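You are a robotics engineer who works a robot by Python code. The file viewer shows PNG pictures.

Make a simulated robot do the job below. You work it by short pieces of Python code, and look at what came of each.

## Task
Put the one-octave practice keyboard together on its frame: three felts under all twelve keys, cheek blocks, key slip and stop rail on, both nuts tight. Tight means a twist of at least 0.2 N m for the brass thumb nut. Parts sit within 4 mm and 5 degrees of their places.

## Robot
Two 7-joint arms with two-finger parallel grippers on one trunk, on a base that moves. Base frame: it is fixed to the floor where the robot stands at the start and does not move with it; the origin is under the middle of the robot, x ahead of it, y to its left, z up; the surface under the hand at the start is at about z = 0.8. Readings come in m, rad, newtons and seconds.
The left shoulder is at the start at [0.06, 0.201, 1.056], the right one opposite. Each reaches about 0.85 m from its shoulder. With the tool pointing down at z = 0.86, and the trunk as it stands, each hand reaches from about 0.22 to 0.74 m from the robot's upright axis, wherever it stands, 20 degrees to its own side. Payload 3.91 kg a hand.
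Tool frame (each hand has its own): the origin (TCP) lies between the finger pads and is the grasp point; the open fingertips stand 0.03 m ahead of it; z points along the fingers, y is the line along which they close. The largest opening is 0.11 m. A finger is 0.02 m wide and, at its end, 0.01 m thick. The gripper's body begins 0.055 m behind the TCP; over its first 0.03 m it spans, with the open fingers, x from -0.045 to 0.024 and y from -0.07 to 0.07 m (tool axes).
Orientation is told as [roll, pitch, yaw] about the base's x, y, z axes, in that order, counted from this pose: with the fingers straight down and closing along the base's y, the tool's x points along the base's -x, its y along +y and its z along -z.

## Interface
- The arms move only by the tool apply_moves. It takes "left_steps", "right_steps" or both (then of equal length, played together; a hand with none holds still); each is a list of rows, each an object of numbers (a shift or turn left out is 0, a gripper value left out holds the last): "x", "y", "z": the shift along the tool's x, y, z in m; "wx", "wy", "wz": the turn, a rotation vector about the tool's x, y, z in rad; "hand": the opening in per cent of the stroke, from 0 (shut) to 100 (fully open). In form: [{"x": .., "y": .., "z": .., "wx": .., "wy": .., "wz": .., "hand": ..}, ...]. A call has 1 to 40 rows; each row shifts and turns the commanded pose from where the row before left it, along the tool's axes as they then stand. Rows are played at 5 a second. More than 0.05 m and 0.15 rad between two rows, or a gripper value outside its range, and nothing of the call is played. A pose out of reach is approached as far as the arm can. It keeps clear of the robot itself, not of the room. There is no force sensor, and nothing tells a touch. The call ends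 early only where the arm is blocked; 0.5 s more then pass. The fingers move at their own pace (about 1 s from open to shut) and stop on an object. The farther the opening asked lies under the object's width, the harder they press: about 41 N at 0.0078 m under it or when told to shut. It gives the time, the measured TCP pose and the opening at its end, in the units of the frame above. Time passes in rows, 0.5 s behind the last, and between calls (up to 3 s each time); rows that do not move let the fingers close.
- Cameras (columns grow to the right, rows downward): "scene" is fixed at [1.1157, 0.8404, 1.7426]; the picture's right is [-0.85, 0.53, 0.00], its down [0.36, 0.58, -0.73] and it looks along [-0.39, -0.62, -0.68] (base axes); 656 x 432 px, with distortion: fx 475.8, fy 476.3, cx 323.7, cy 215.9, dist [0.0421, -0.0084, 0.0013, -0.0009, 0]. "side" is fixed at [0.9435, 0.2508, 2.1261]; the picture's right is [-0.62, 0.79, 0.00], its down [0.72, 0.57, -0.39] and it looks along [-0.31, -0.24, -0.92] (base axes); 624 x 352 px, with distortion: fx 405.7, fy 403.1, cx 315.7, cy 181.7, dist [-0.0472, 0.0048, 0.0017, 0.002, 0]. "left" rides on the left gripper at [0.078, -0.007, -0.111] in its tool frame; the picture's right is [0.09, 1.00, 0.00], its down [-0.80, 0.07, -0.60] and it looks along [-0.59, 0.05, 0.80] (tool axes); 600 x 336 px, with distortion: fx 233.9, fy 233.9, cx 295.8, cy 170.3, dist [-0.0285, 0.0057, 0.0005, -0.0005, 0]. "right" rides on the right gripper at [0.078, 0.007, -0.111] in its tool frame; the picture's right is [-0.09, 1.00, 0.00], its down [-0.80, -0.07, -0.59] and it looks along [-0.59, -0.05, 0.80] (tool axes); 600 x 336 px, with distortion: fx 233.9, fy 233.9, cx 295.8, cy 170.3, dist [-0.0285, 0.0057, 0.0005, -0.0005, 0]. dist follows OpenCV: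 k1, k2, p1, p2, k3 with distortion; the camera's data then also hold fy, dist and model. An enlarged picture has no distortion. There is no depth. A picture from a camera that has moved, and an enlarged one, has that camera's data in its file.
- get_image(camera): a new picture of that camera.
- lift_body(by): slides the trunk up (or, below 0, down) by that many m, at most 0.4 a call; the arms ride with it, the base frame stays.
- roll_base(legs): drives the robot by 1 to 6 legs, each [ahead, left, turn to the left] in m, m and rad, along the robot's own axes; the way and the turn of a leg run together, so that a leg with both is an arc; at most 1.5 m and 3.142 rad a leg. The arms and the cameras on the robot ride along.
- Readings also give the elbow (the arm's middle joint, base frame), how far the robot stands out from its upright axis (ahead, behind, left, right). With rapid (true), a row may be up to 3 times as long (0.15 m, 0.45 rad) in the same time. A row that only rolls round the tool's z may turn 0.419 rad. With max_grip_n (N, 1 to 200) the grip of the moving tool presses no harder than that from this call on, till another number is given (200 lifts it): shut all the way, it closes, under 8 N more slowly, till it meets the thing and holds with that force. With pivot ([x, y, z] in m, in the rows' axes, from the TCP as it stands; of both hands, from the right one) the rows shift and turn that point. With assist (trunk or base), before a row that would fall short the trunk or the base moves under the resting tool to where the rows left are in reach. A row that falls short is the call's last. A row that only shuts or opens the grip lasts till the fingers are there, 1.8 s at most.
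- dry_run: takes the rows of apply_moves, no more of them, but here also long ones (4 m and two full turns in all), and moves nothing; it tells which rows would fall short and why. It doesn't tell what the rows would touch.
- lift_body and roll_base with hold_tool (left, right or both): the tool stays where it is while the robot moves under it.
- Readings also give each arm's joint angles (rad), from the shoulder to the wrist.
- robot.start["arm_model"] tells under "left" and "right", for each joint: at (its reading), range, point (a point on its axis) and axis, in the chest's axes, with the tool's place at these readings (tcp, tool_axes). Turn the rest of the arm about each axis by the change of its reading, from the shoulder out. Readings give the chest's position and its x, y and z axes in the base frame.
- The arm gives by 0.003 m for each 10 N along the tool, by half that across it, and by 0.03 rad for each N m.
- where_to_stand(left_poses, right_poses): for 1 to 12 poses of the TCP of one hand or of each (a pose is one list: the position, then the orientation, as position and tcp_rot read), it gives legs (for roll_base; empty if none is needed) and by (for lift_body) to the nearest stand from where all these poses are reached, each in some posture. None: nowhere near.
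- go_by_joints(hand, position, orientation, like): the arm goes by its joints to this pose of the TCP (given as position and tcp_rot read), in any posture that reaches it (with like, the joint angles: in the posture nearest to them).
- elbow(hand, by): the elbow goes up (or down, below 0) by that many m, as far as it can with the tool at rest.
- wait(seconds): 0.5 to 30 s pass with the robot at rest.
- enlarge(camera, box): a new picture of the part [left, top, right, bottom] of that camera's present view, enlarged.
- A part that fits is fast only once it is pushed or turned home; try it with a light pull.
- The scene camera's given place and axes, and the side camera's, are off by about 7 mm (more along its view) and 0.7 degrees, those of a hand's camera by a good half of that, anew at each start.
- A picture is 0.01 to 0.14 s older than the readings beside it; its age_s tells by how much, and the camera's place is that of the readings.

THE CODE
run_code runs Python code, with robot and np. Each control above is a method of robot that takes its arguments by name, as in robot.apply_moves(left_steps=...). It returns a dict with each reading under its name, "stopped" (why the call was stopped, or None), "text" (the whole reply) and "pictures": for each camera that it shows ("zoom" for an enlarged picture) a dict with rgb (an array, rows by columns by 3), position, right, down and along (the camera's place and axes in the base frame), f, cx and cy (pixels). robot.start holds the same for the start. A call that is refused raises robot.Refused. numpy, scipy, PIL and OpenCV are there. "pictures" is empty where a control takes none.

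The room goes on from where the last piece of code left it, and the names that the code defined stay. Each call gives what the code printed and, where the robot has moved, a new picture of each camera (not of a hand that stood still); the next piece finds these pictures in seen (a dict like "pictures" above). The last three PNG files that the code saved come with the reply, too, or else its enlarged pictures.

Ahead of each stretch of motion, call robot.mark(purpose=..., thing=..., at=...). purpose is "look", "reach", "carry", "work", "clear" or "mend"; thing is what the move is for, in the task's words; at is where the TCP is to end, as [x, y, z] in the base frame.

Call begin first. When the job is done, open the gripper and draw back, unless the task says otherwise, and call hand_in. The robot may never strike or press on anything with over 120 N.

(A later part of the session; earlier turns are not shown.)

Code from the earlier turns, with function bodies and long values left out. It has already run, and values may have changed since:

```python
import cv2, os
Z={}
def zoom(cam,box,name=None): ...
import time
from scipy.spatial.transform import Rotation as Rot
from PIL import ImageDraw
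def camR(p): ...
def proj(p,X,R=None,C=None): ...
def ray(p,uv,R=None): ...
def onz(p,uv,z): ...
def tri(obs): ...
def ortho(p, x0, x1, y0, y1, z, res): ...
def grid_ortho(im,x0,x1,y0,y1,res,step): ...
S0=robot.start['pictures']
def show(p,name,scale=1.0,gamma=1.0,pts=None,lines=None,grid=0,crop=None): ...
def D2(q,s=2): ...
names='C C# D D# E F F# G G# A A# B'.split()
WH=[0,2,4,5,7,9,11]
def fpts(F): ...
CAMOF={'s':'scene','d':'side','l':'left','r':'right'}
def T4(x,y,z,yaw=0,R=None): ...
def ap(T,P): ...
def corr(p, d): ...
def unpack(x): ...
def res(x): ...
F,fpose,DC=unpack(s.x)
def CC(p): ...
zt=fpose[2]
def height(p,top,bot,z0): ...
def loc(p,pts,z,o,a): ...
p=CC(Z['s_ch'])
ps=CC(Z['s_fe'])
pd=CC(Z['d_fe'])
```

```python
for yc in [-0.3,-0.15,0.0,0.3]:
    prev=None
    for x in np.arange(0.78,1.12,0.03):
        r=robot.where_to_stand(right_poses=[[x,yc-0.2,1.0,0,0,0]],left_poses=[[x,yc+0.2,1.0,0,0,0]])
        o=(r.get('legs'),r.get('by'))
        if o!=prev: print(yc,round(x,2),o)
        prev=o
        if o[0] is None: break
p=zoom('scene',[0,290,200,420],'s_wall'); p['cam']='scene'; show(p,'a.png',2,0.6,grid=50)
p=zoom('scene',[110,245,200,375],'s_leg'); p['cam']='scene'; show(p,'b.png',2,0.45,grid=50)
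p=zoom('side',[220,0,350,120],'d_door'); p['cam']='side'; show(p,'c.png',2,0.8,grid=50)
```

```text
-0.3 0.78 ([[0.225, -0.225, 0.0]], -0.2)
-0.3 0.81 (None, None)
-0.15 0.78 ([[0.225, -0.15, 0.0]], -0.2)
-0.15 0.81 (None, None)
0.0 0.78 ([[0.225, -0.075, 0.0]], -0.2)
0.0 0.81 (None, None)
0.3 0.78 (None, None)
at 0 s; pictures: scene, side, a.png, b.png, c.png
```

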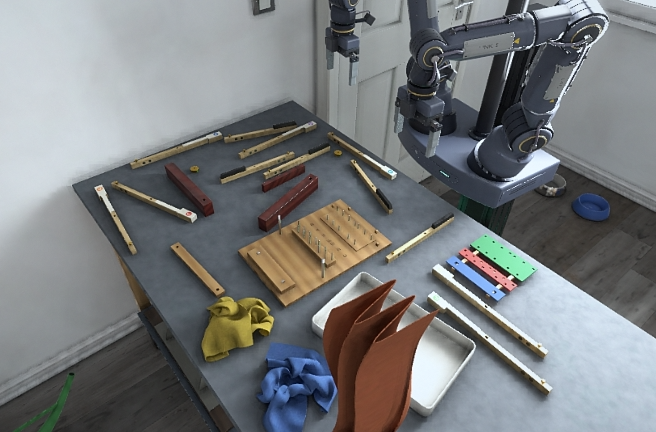

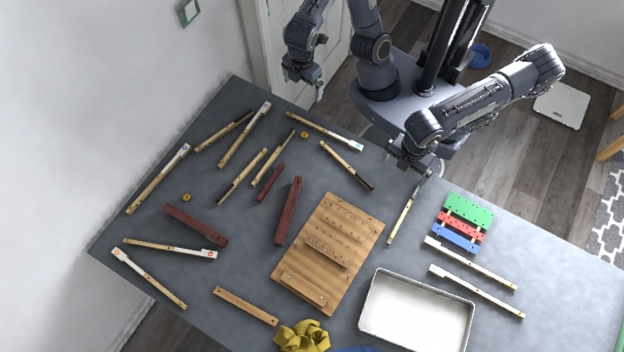

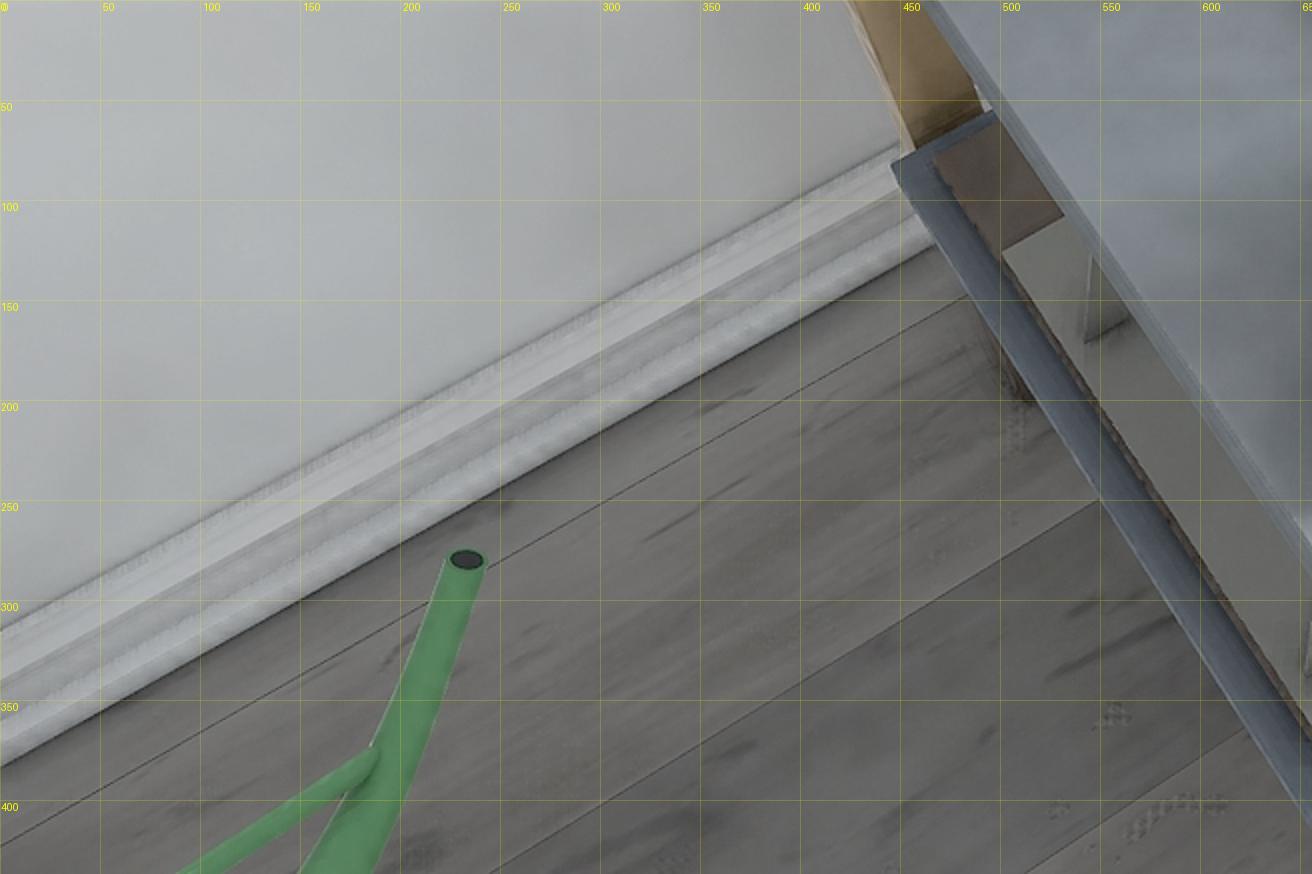

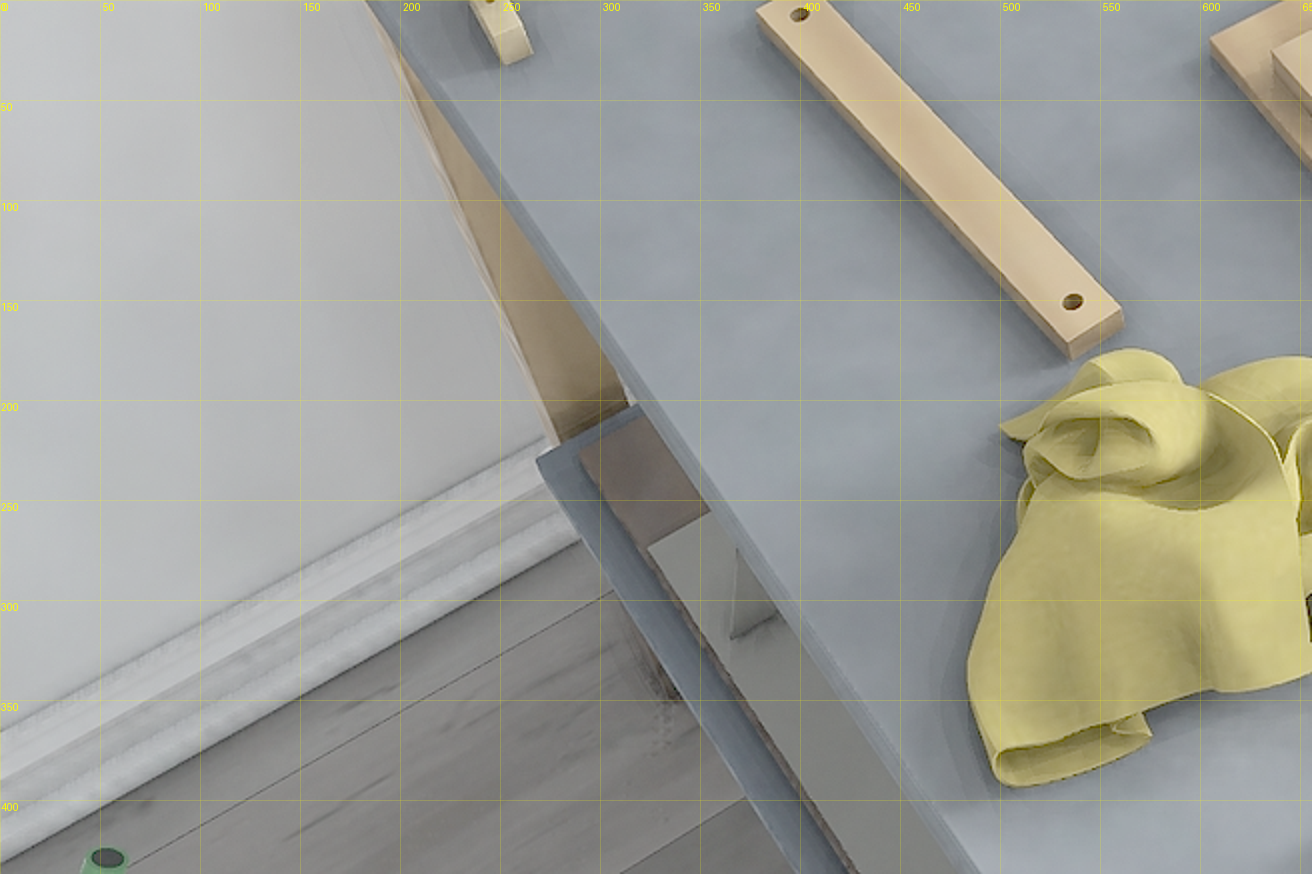

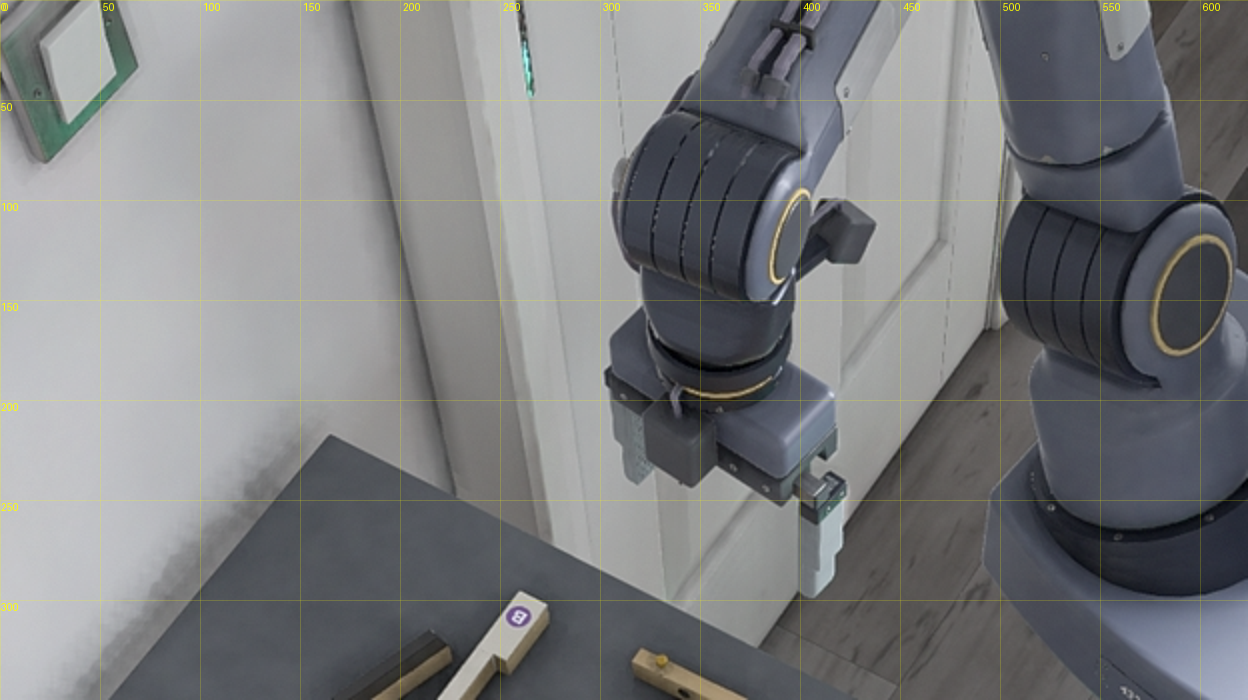

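```python
nT=np.array([0.8448,0.1123]); nT/=np.linalg.norm(nT); mT=np.array([-nT[1],nT[0]])
def tb(P): P=np.atleast_2d(P); return np.stack([P[:,:2]@nT,P[:,:2]@mT],1)
pw=CC(zoom('scene',[0,290,200,420])|{'cam':'scene'}); pl=CC(Z['s_leg']); pdo=CC(Z['d_door'])
print('table',tb(onz(CC(S0['scene']|{'cam':'scene'}),[[292.5,100],[72,186]],zt)))
print('baseboard foot',tb(onz(pw,D2([(0,768),(935,243)]),0)))
print('door foot',tb(onz(pdo,D2([(755,650),(985,330)]),0)))
print('leg foot',tb(onz(pl,D2([(672,700)]),0)))
for z in [0.1,0.15,0.2,0.25,0.3,0.35,0.4]: print(z,tb(onz(pl,D2([(537,460),(558,440),(628,402),(800,873)]),z)).ravel())
print('switch',tri([(CC(S0['scene']|{'cam':'scene'}),[254,15]),(pdo,D2((46,162)))]))
print(tb(tri([(CC(S0['scene']|{'cam':'scene'}),[254,15]),(pdo,D2((46,162)))])[0]))
print('A key',tb(np.array([0.86,-0.548,0])))
```

```text
table [[ 0.2287 -0.6978]
 [ 1.0837 -0.6964]]
baseboard foot [[ 1.6088 -0.7179]
 [ 1.0527 -0.7154]]
door foot [[-0.2098 -0.6316]
 [-0.7198 -0.6245]]
leg foot [[ 1.0587 -0.569 ]]
0.1 [ 1.0586 -0.7056  1.0424 -0.7116  0.9964 -0.7113  1.061  -0.3505]
0.15 [ 1.0636 -0.6631  1.0478 -0.6689  1.0032 -0.6686  1.0659 -0.3188]
0.2 [ 1.0685 -0.6205  1.0532 -0.6262  1.0101 -0.6259  1.0708 -0.287 ]
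0.25 [ 1.0735 -0.578   1.0587 -0.5835  1.0169 -0.5832  1.0756 -0.2553]
0.3 [ 1.0784 -0.5355  1.0641 -0.5408  1.0237 -0.5405  1.0805 -0.2235]
0.35 [ 1.0833 -0.493   1.0695 -0.4981  1.0305 -0.4978  1.0854 -0.1917]
0.4 [ 1.0883 -0.4504  1.075  -0.4554  1.0374 -0.4551  1.0903 -0.16  ]
switch (array([ 0.4413, -0.6761,  1.1454]), [np.float64(0.0014041559263467088), np.float64(0.0014041559263468862)])
[[ 0.3484 -0.7283]]
A key [[ 0.7803 -0.6565]]
at 0 s; pictures: 119_zoom.png
```

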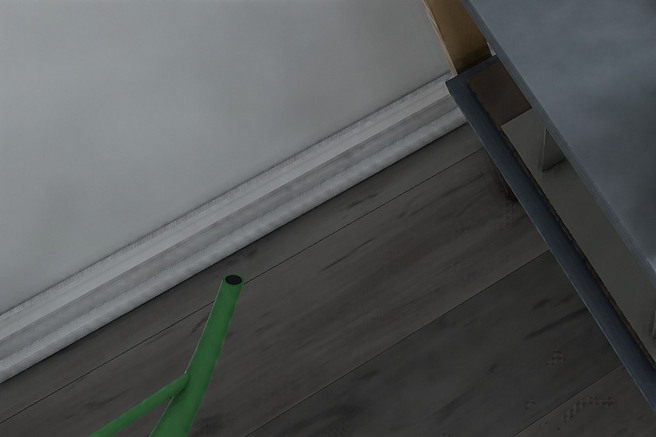

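```python
def zoom(cam,box,name=None):
    r=robot.enlarge(camera=cam,box=[int(round(b)) for b in box])
    p=r['pictures']['zoom']; p['cam']=cam
    if name: Z[name]=p
    return p
for k in S0: S0[k]['cam']=k
p=zoom('scene',[380,80,470,165],'s_lg'); show(p,'a.png',2,0.8,grid=50)
p=zoom('left',[130,105,270,200],'l_fa'); show(p,'b.png',2,1,grid=50)
p=zoom('left',[345,120,485,215],'l_fb'); show(p,'c.png',2,1,grid=50)
```

```text
at 0 s; pictures: a.png, b.png, c.png
```

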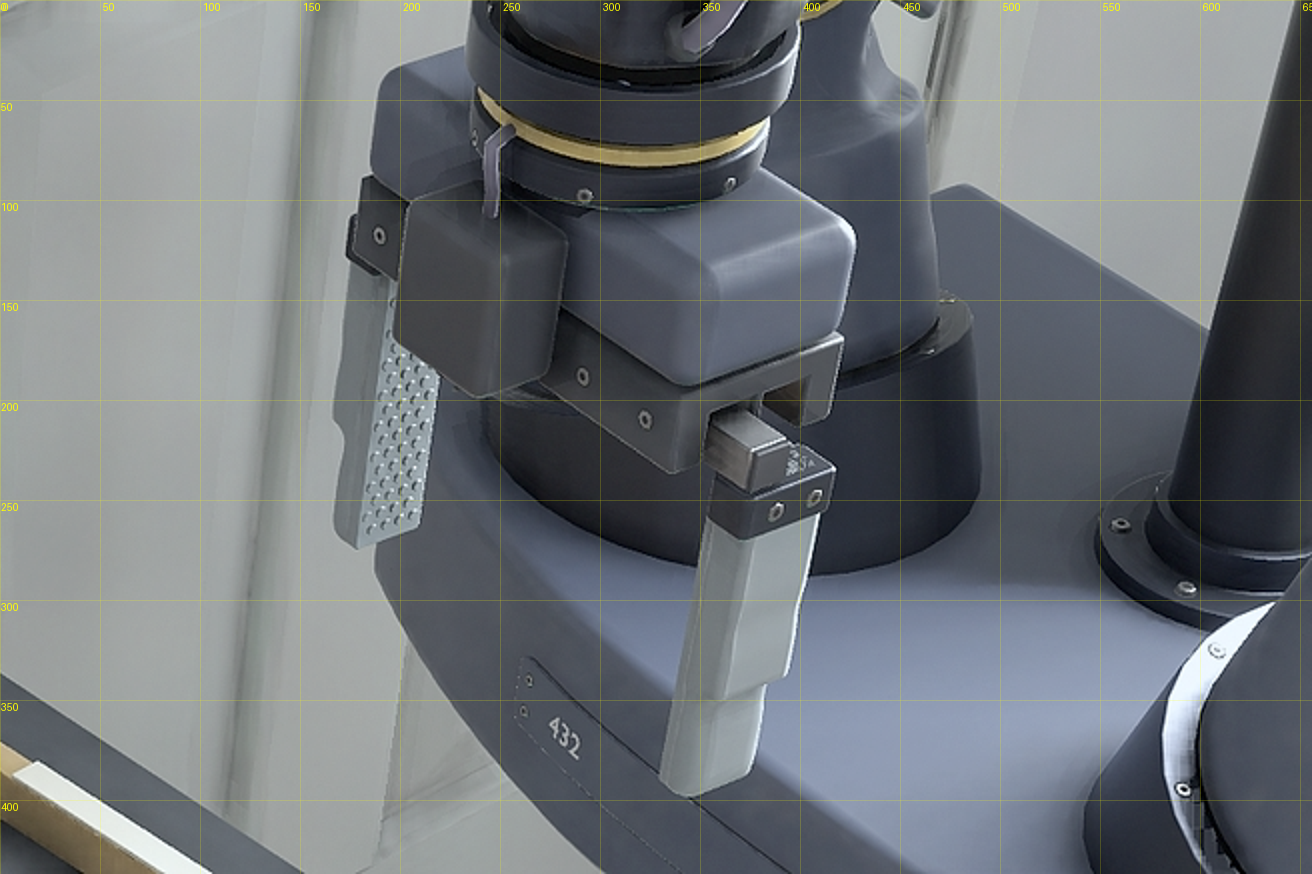

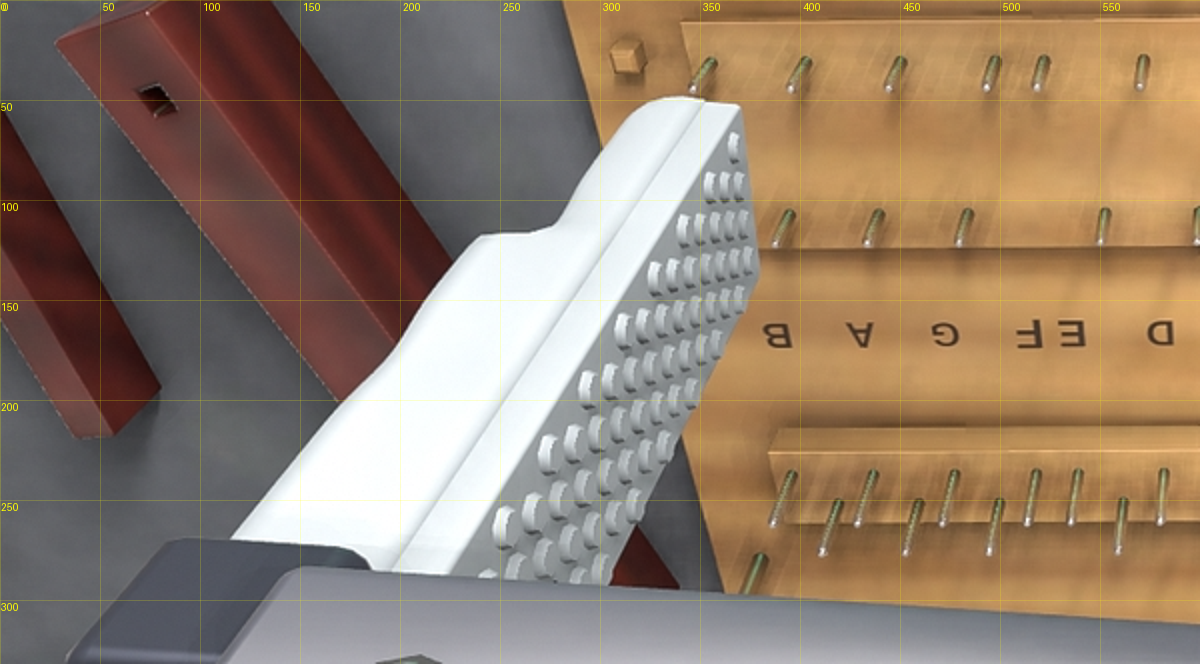

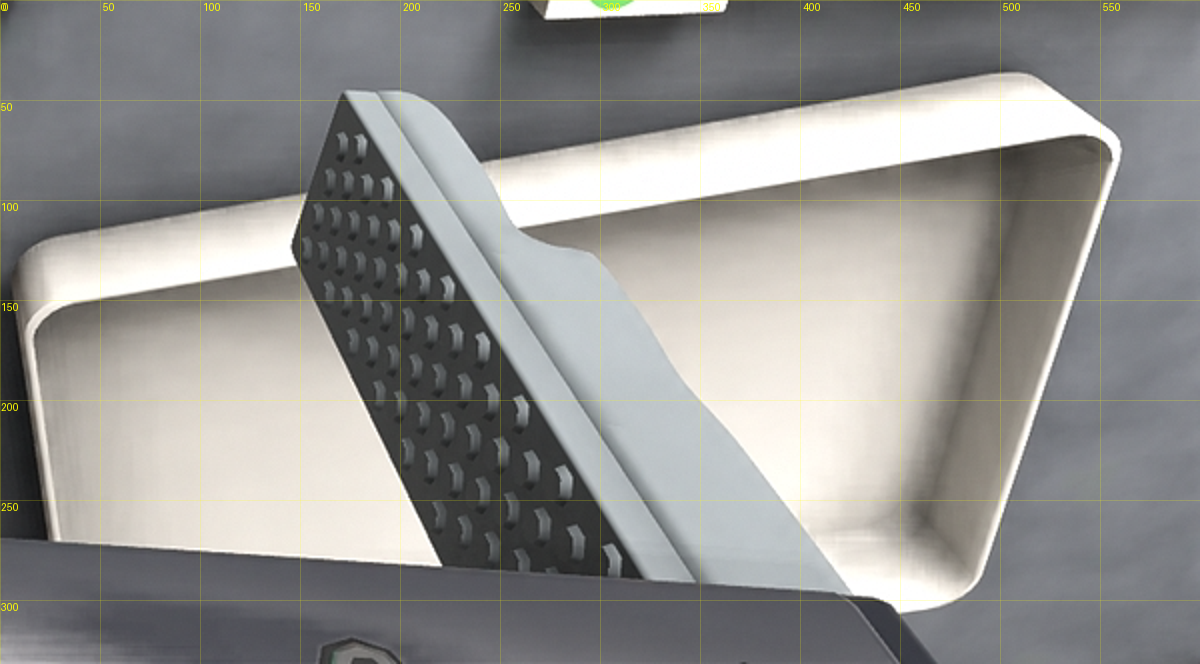

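```python
lib=r'''
from scipy.spatial import ConvexHull
from scipy.ndimage import gaussian_filter1d
class Model:
    def __init__(s): s.S=[]; s.sol=[]
    def seg(s,p,q,r=0.,kind=0,phi=0.): s.S.append((*p,*q,r,kind,phi))
    def loop(s,P):
        for i in range(len(P)): s.seg(P[i],P[(i+1)%len(P)])
    def hexa(s,B,T,bottom=True):
        s.loop(T)
        if bottom: s.loop(B)
        for a,b in zip(B,T): s.seg(a,b)
        s.sol.append(list(B)+list(T))
    @staticmethod
    def R4(u0,u1,v0,v1,w): return [(u0,v0,w),(u1,v0,w),(u1,v1,w),(u0,v1,w)]
    def box(s,u0,u1,v0,v1,w0,w1,bottom=True): s.hexa(s.R4(u0,u1,v0,v1,w0),s.R4(u0,u1,v0,v1,w1),bottom)
    def occ(s,u0,u1,v0,v1,w0,w1): s.sol.append(s.R4(u0,u1,v0,v1,w0)+s.R4(u0,u1,v0,v1,w1))
    def rect(s,u,v,du,dv,w): s.loop(s.R4(u-du/2,u+du/2,v-dv/2,v+dv/2,w))
    def circle(s,u,v,r,w,n=16):
        k=r*(1+(1/np.cos(np.pi/n)-1)*0.66); s.loop([(u+k*np.cos(a),v+k*np.sin(a),w) for a in np.arange(n)*2*np.pi/n])
    def cyl(s,u,v,r,w0,w1,ball=False):
        s.seg((u,v,w0),(u,v,w1),r,1); s.seg((u,v,w0),(u,v,w1),-r,1)
        if ball:
            for ph in (-0.7,0,0.7): s.seg((u,v,w1),(u,v,w1+1e-3),r,2,ph)
        k=r*0.9; s.sol.append([(u+k*c,v+k*d,w) for c,d in OCT for w in (w0,w1)])
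    def done(s): s.S=np.array(s.S,float); return s
OCT=[(np.cos(a),np.sin(a)) for a in np.arange(8)*np.pi/4]
def mm(d): return {k:v*1e-3 for k,v in d.items()}
def vk(G,i): return (5.5-i)*G['pitch']
def m_frame(G):
    m=Model(); T=G['T']
    m.box(0,G['L'],-G['W'],G['W'],0,T,False)
    m.box(G['f0'],G['f1'],-G['fw'],G['fw'],T,T+G['fh'],False)
    m.box(G['b0'],G['b1'],-G['fw'],G['fw'],T,T+G['bh'],False)
    m.box(G['k0'],G['k1'],-G['fw'],G['fw'],T,T+G['kh'],False)
    for i in range(12):
        w=i in WH
        m.cyl(G['uw'] if w else G['ub'],vk(G,i),G['pr'],T+G['fh']+.002,T+G['fh']+G['fp'],True)
        m.cyl(G['pw'] if w else G['pb'],vk(G,i),G['pr'],T+G['bh']+.002,T+G['bh']+G['bp'],True)
    for s in (1,-1):
        m.cyl(G['su'],s*G['sv'],G['sr'],T+.003,T+G['sh']-.002)
        for u,v in ((G['cu'],s*G['sv']),(G['lu'],s*G['lv'])):
            a=G['pa']; m.box(u-a,u+a,v-a,v+a,T,T+G['ph'],True); m.S=m.S[:-12]+m.S[-8:]
        a=G['ka']; z=T+G['kh']; m.loop(m.R4(G['ku']-a,G['ku']+a,s*G['kv']-a,s*G['kv']+a,z))
    return m.done()
def head(G,i):
    P=G['pitch']; j=WH.index(i)
    if j<3: w=5*P/3; c=6*P-(j+.5)*w
    else: w=7*P/4; c=P-(j-3+.5)*w
    c-=vk(G,i); return c-(w-G['hg'])/2,c+(w-G['hg'])/2
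def capstan(m,G,u):
    m.cyl(u,0,G['cr'],G['hk']+G['c0'],G['hk']+G['c1'])
def m_white(i):
    def f(G):
        m=Model(); a=G['wk']/2; h=G['hk']; H=h+G['pt']; u0=-G['wf']; u1=u0+G['hl']; u2=-G['wp']; u3=G['wt']; v0,v1=head(G,i)
        m.occ(u0,u1,v0,v1,0,H); m.occ(u1,u2,-a,a,0,H); m.occ(u2,u3,-a,a,0,h)
        top=[(u2,-a),(u2,a),(u1,a),(u1,v1),(u0,v1),(u0,v0),(u1,v0),(u1,-a)]
        m.loop([(u,v,H) for u,v in top])
        m.seg((u2,a,h),(u3,a,h)); m.seg((u2,-a,h),(u3,-a,h)); m.seg((u3,-a,h),(u3,a,h))
        m.loop([(u,v,0) for u,v in [(u3,-a),(u3,a)]+top[2:]])
        for u,v,z in [(u3,a,h),(u3,-a,h),(u0,v0,H),(u0,v1,H),(u1,v0,H),(u1,v1,H)]: m.seg((u,v,0),(u,v,z))
        m.rect(0,0,G['hu'],G['hv'],h); capstan(m,G,u3-G['cp'])
        return m.done()
    return f
def m_black(G):
    m=Model(); a=G['wk']/2; h=G['hk']; u0=-G['bf']; u1=-G['be']; u3=G['bt']; b=G['sw']/2
    m.box(u0,u3,-a,a,0,h); m.hexa(m.R4(u0,u1,-a,a,h),m.R4(u0+G['sb'],u1,-b,b,h+G['shh']))
    m.rect(0,0,G['hu'],G['hv'],h); capstan(m,G,u3-G['cp'])
    return m.done()
def m_green(G):
    m=Model(); t=G['ft']; c=(G['uw']+G['ub'])/2
    m.box(G['g0'],G['g1'],-G['fl'],G['fl'],0,t)
    for i in range(12): m.rect((G['uw'] if i in WH else G['ub'])-c,vk(G,i),G['fhu'],G['fhv'],t)
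    return m.done()
def m_red(G):
    m=Model(); t=G['ft']; c=(G['pw']+G['pb'])/2
    m.box(G['r0'],G['r1'],-G['fl'],G['fl'],0,t)
    for i in range(12): m.rect((G['pw'] if i in WH else G['pb'])-c,vk(G,i),G['fhu'],G['fhv'],t)
    return m.done()
def m_blue(G):
    m=Model(); t=G['ft']
    m.box(-G['bl'],G['bl'],-G['fl'],G['fl'],0,t)
    for s in (1,-1): m.rect(0,s*G['kv'],G['bhu'],G['bhu'],t)
    return m.done()
def m_cheek(G):
    m=Model(); m.box(-G['chf'],G['chr'],-G['chw'],G['chw'],0,G['chh']); m.rect(0,0,G['cho'],G['cho'],G['chh']); return m.done()
def m_slip(G):
    m=Model(); m.box(-G['slw'],G['slw'],-G['sll'],G['sll'],0,G['slh']); return m.done()
def m_rail(G):
    m=Model(); m.box(-G['rw'],G['rw'],-G['rl'],G['rl'],0,G['rh'])
    for s in (1,-1): m.circle(0,s*G['sv'],G['rr'],G['rh'],12)
    return m.done()
def m_nut(G):
    m=Model(); m.circle(0,0,G['nr'],G['nh'],24); m.circle(0,0,G['nr'],0,24); m.circle(0,0,G['ni'],G['nh'],12); m.cyl(0,0,G['nr'],0,G['nh'])
    m.sol[-1]=[(G['nr']*.99*np.cos(a),G['nr']*.99*np.sin(a),w) for a in np.arange(24)*np.pi/12 for w in (0,G['nh'])]
    return m.done()
def m_grip(w):
    m=Model()
    for s in (1,-1):
        a,b=sorted((s*(w/2-.0005),s*(w/2+.0125))); m.occ(-.0115,.0115,a,b,-.005,.031)
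        a,b=sorted((s*(w/2-.0005),s*(w/2+.018))); m.occ(-.013,.013,a,b,-.06,.004)
    m.occ(-.045,.0255,-.085,.085,-.12,-.053)
    return m
def hs(V):
    return ConvexHull(V).equations
def visible(X,Cpos,solids,eps=1.2e-4):
    vis=np.ones(len(X),bool); D=X-Cpos; Ln=np.linalg.norm(D,axis=1)
    for V in solids:
        E=hs(V); A=E[:,:3]; b=E[:,3]+eps
        n=-(A@Cpos+b)[None,:]; d=D@A.T
        with np.errstate(divide='ignore',invalid='ignore'): t=n/d
        t0=np.where(d<0,t,-np.inf).max(1); t1=np.where(d>0,t,np.inf).min(1)
        vis&=~((np.maximum(t0,0)<np.minimum(t1,1-2e-4/Ln)))
    return vis
def spts(S,idx,t,T,Cpos):
    s=S[idx]; P=ap(T,s[:,0:3]); Q=ap(T,s[:,3:6]); ax=Q-P; X=P+ax*t[:,None]
    ax=ax/np.maximum(np.linalg.norm(ax,axis=1,keepdims=True),1e-9); tan=ax.copy()
    k=s[:,7]>0
    if k.any():
        vw=X[k]-Cpos; vw/=np.linalg.norm(vw,axis=1,keepdims=True); e=np.cross(ax[k],vw); e/=np.linalg.norm(e,axis=1,keepdims=True); a=np.cross(vw,e)
        ph=np.where(s[k,7]==1,np.pi/2,s[k,8])[:,None]
        X[k]+=s[k,6:7]*(np.cos(ph)*a+np.sin(ph)*e); tan[k]=np.sin(ph)*a-np.cos(ph)*e
    return X,tan
def samples(q,m,T,solids,step=7.):
    S=m.S; Cp=np.asarray(q['position']); H,W=q['rgb'].shape[:2]
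    P=ap(T,S[:,:3]); Q=ap(T,S[:,3:6]); dist=np.maximum(np.minimum(np.linalg.norm(P-Cp,axis=1),np.linalg.norm((P+Q)/2-Cp,axis=1)),0.05)
    n=np.clip(np.round(np.linalg.norm(Q-P,axis=1)*q['f']/dist/step),1,400).astype(int); n[S[:,7]==2]=1
    idx=np.repeat(np.arange(len(S)),n); t=np.concatenate([(np.arange(k)+.5)/k for k in n]); t[S[idx,7]==2]=0
    ok=np.linalg.norm(Q-P,axis=1)[idx]>6e-4; idx=idx[ok]; t=t[ok]
    X,tan=spts(S,idx,t,T,Cp)
    Y=(X-Cp)@camR(q).T; ok=(Y[:,2]>0.02)&(np.abs(Y[:,0])<1.6*Y[:,2])&(np.abs(Y[:,1])<1.0*Y[:,2])
    uv=proj(q,X); ok&=(uv[:,0]>4)&(uv[:,0]<W-5)&(uv[:,1]>4)&(uv[:,1]<H-5)
    idx,t,X,tan,uv=idx[ok],t[ok],X[ok],tan[ok],uv[ok]
    if len(idx)==0: return idx,t,uv,uv
    ok=visible(X,Cp,solids); idx,t,X,tan,uv=idx[ok],t[ok],X[ok],tan[ok],uv[ok]
    if len(idx)==0: return idx,t,uv,uv
    d=proj(q,X+tan*1e-4)-uv; d/=np.maximum(np.linalg.norm(d,axis=1,keepdims=True),1e-9)
    return idx,t,uv,np.stack([-d[:,1],d[:,0]],1)
def fimg(p):
    if 'F' not in p: p['F']=cv2.GaussianBlur((255*(p['rgb']/255.)**0.75).astype(np.float32),(0,0),0.7)
    return p['F']
def findedge(p,uv,nr,K,thr=4.):
    F=fimg(p); d=np.arange(-K-2,K+2.01,0.5); tg=np.stack([nr[:,1],-nr[:,0]],1); prof=0
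    for o in (-2,-1,0,1,2):
        Pp=(uv+o*tg)[:,None,:]+d[None,:,None]*nr[:,None,:]
        prof=prof+cv2.remap(F,Pp[...,0].astype(np.float32),Pp[...,1].astype(np.float32),cv2.INTER_LINEAR,borderMode=cv2.BORDER_REPLICATE)/5
    g=np.zeros(prof.shape[:2]); g[:,2:-2]=np.linalg.norm(prof[:,4:]-prof[:,:-4],axis=2)/2
    pk=np.zeros_like(g,bool); pk[:,3:-3]=(g[:,3:-3]>=g[:,2:-4])&(g[:,3:-3]>g[:,4:-2])
    sc=np.where(pk,np.sqrt(g)*np.exp(-.5*(d/(K*0.7))**2),0); j=sc.argmax(1); ii=np.arange(len(j)); j=np.clip(j,1,len(d)-2)
    a,b,c=g[ii,j-1],g[ii,j],g[ii,j+1]; den=a-2*b+c
    off=d[j]+0.5*np.where(den<-1e-6,0.5*(a-c)/np.where(den<-1e-6,den,-1),0)
    return off,b,(sc[ii,j]>0)&(b>thr)
def dT(x):
    T=np.eye(4); T[:3,:3]=Rot.from_rotvec(x[3:6]).as_matrix(); T[:3,3]=x[:3]; return T
R0=np.diag([-1.,1,-1])
def Ttool(pos,rpy): return T4(*pos,R=Rot.from_euler('xyz',rpy).as_matrix()@R0)
def rpy_of(T): return Rot.from_matrix(T[:3,:3]@R0).as_euler('xyz')
def desc(T): return np.r_[T[:3,3],Rot.from_matrix(T[:3,:3]).as_euler('xyz')]
def world_solids(p,poses,G):
    sol=[]
    for n,T in poses.items(): sol+=[ap(T,V) for V in MOD[n](G).sol]
    for h,(T,w) in p.get('hands',{}).items(): sol+=[ap(T,V) for V in m_grip(w).sol]
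    return sol+list(p.get('extra',[]))
def overlay(p,poses,name=None,scale=2,q=None,G_=None,gamma=1.,only=None):
    G_=G_ or G; q=q or CC(p); sol=world_solids(p,poses,G_); im=show(p,None,scale,gamma); d=ImageDraw.Draw(im)
    for n,T in poses.items():
        if only and n not in only: continue
        idx,t,uv,nr=samples(q,MOD[n](G_),T,sol,step=4)
        for u in uv:
            x,y=(u+.5)*scale-.5; d.point([(round(x),round(y)),(round(x)+1,round(y))],fill=(255,0,255) if n=='frame' else (0,255,255))
    if name: im.save(name)
    return im
'''
open('lib1.py','w').write(lib); exec(lib)
G={k:float(v) for k,v in F.items()}
G.update(mm(dict(pr=1.7,sr=3.1,pa=3.1,ph=7,ka=3.6,wk=11.3,hk=18,pt=1.5,wf=160,hl=50.5,wp=20,wt=158.8,hg=1.2,hu=6.4,hv=5.3,cp=19,cr=4,c0=5,c1=7.5,
  bf=117.8,be=32.3,bt=146,sw=8.7,sb=5,shh=14,ft=3,g0=-33.5,g1=33.5,r0=-13.8,r1=13.8,bl=15.8,fl=81.6,fhu=5.4,fhv=5.4,bhu=9.3,
  chf=223.6,chr=20.1,chw=14.3,chh=44.6,cho=7.8,slw=6.2,sll=80.6,slh=27.6,rw=11,rl=113,rh=10,rr=3.8,nr=14,nh=10,ni=3.2)))
MOD={'frame':m_frame,'green':m_green,'red':m_red,'blue':m_blue,'cheek1':m_cheek,'cheek2':m_cheek,'slip':m_slip,'rail':m_rail,'nut1':m_nut,'nut2':m_nut}
for i in WH: MOD[names[i]]=m_white(i)
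for k in range(1,6): MOD['k%d'%k]=m_black
st=robot.start
H0={h:(Ttool(st[h+'_position'],st[h+'_tcp_rot']),st[h+'_grip_width']) for h in ('left','right')}
for k in Z: Z[k]['hands']=H0
PO={'frame':T4(*fpose)}
overlay(Z['s_f2'],PO,'a.png'); overlay(Z['l_f1'],PO,'b.png')
pd=CC(S0['side'])
for n in ['d_a','d_b','d_c']: print(n,Z[n]['f'])
```

```text
d_a 1165.0
d_b 937.3
d_c 675.2
at 0 s; pictures: a.png, b.png
```

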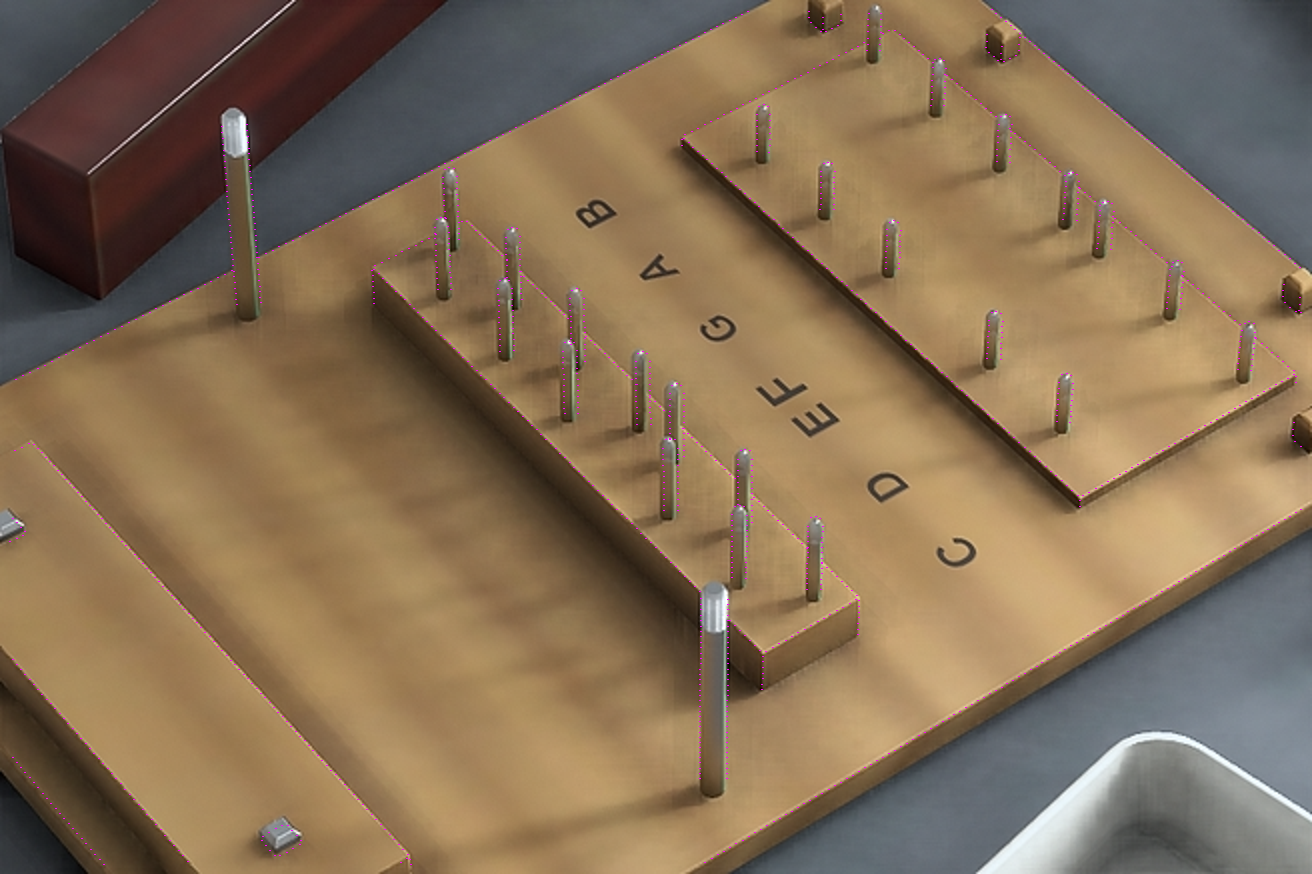

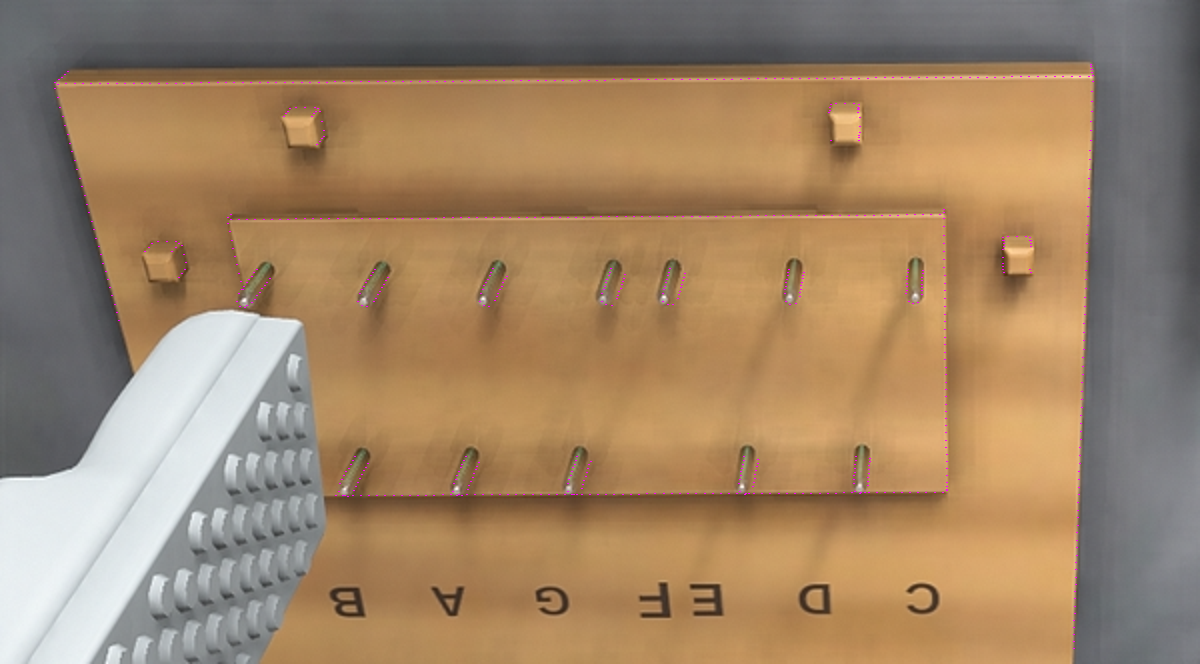

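```python
def seed(p,o,a,h,flip=0,s=1):
    q=CC(p); O=onz(q,D2(o,s),zt+h)[0]; A=onz(q,D2(a,s),zt+h)[0]
    return T4(O[0],O[1],zt,np.arctan2(*(A-O)[1::-1])+flip)
for n,im,o,a in [('k5','s_a',(284,110),(106,143)),('B','s_a',(341,141),(172,213)),('k4','s_a',(236,269),(407,206)),('k3','s_a',(442,229),(280,303)),
  ('G','s_b',(306,149),(184,70)),('k2','s_b',(357,282),(277,180)),('A','s_c',(348,87),(206,137)),('C','s_c',(267,246),(149,195)),('D','s_c',(156,298),(215,402))]:
    PO[n]=seed(Z[im],o,a,0.018)
PO['E']=seed(Z['s_E'],(626,410),(1102,770.5),.018,s=2); PO['k1']=seed(Z['s_k1'],(716,380),(209,709),.018,s=2)
PO['F']=seed(Z['s_E'],(628,652),(905,880),.018,s=2)
PO['cheek1']=seed(Z['s_ch'],(875,256),(347,698.5),.0446,np.pi,2); PO['cheek2']=seed(Z['s_c'],(430,249),(322,136),.0446,np.pi)
def mid(p,a,b,h,s=2):
    q=CC(p); A,B=onz(q,D2([a,b],s),zt+h); O=(A+B)/2; return T4(O[0],O[1],zt,np.arctan2(*(B-A)[1::-1])-np.pi/2),np.linalg.norm(A-B)
PO['slip'],l1=mid(Z['s_ch'],(806.5,103.5),(356,325),.0276); PO['rail'],l2=mid(Z['s_leg'],(800,14),(1072,301),.010); print(l1,l2)
PO['nut1']=seed(Z['s_a'],(602,207),(640,207),.01); PO['nut2']=seed(Z['s_c'],(401,150),(440,150),.01)
for n,P4 in {'green':[[0.2328,0.2911],[0.2149,0.4533],[0.2814,0.4608],[0.299,0.2984]],'red':[[0.3197,0.3007],[0.3017,0.4629],[0.3295,0.4659],[0.3467,0.3035]],'blue':[[0.3663,0.3059],[0.3484,0.4678],[0.3799,0.4717],[0.3969,0.3092]]}.items():
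    c=np.mean(P4,0); PO[n]=T4(c[0],c[1],zt+0.010,0.108)
def tiles(cam,pts,zf,pic=None,maxn=40,ymax=None):
    # sharp tiles that cover the given world points
    pic=pic or S0[cam]; q=CC(pic|{'cam':cam}); H,W=pic['rgb'].shape[:2]; w,h=W/zf,H/zf
    pts=np.asarray(pts); pts=pts[(pts-q['position'])@q['along']>0.03]
    uv=proj(q,pts); uv=uv[(uv[:,0]>1)&(uv[:,0]<W-1)&(uv[:,1]>1)&(uv[:,1]<(ymax or H-1))]; out=[]
    while len(uv) and len(out)<maxn:
        best=None
        for c in uv[::max(1,len(uv)//150)]:
            k=(np.abs(uv-c)<[w*.46,h*.45]).all(1)
            if best is None or k.sum()>best.sum(): best=k
        c=(uv[best].min(0)+uv[best].max(0))/2; uv=uv[~best]
        x0=np.clip(c[0]-w/2,0,W-w); y0=np.clip(c[1]-h/2,0,H-h)
        out.append(zoom(cam,[x0,y0,x0+w,y0+h]))
    return out
def mpts(n,T,step=0.01):
    S=MOD[n](G).S; return ap(T,np.concatenate([np.linspace(s[:3],s[3:6],2+int(np.linalg.norm(s[:3]-s[3:6])/step)) for s in S]))
allp=np.concatenate([mpts(n,T) for n,T in PO.items()])
t=time.time(); TL0=[]
for cam,zf,ym in (('scene',5.5,None),('side',5.5,None),('left',4,235),('right',4,235)):
    o=tiles(cam,allp,zf,ymax=ym); print(cam,len(o)); TL0+=o
for p in TL0: p['hands']=H0
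print(time.time()-t)
for n,T in PO.items(): print(n,desc(T)[[0,1,2,5]])
overlay(Z['s_a'],PO,'a.png'); overlay(Z['s_c'],PO,'b.png'); overlay(Z['s_E'],PO,'c.png')
```

```text
0.16159397561829425 0.19647844171978968
scene 17
side 22
left 18
right 19
83.12719488143921
frame [0.4855 0.0647 0.7977 0.093 ]
k5 [ 0.5223 -0.4962  0.7977 -0.2152]
B [ 0.504  -0.4316  0.7977  0.1256]
k4 [ 0.6501 -0.3217  0.7977 -3.1157]
k3 [ 0.4948 -0.2853  0.7977  0.1192]
G [ 0.3136 -0.2065  0.7977 -1.4249]
k2 [ 0.3823 -0.0396  0.7977 -1.7278]
A [ 0.8257 -0.5533  0.7977  0.0657]
C [ 0.9812 -0.3375  0.7977 -1.0675]
D [ 1.0904 -0.3186  0.7977  1.6278]
E [0.4206 0.4708 0.7977 1.7091]
k1 [0.3805 0.2051 0.7977 0.1221]
F [0.4825 0.5315 0.7977 1.6909]
cheek1 [ 0.5441 -0.1442  0.7977 -2.7502]
cheek2 [ 0.8577 -0.2201  0.7977  1.6956]
slip [ 0.5935 -0.2242  0.7977 -1.4255]
rail [ 0.963  -0.0178  0.7977  0.1842]
nut1 [ 0.3691 -0.255   0.7977  2.59  ]
nut2 [ 0.8148 -0.426   0.7977  2.5896]
green [0.257  0.3759 0.8077 0.108 ]
red [0.3244 0.3832 0.8077 0.108 ]
blue [0.3729 0.3886 0.8077 0.108 ]
at 0 s; pictures: a.png, b.png, c.png
```

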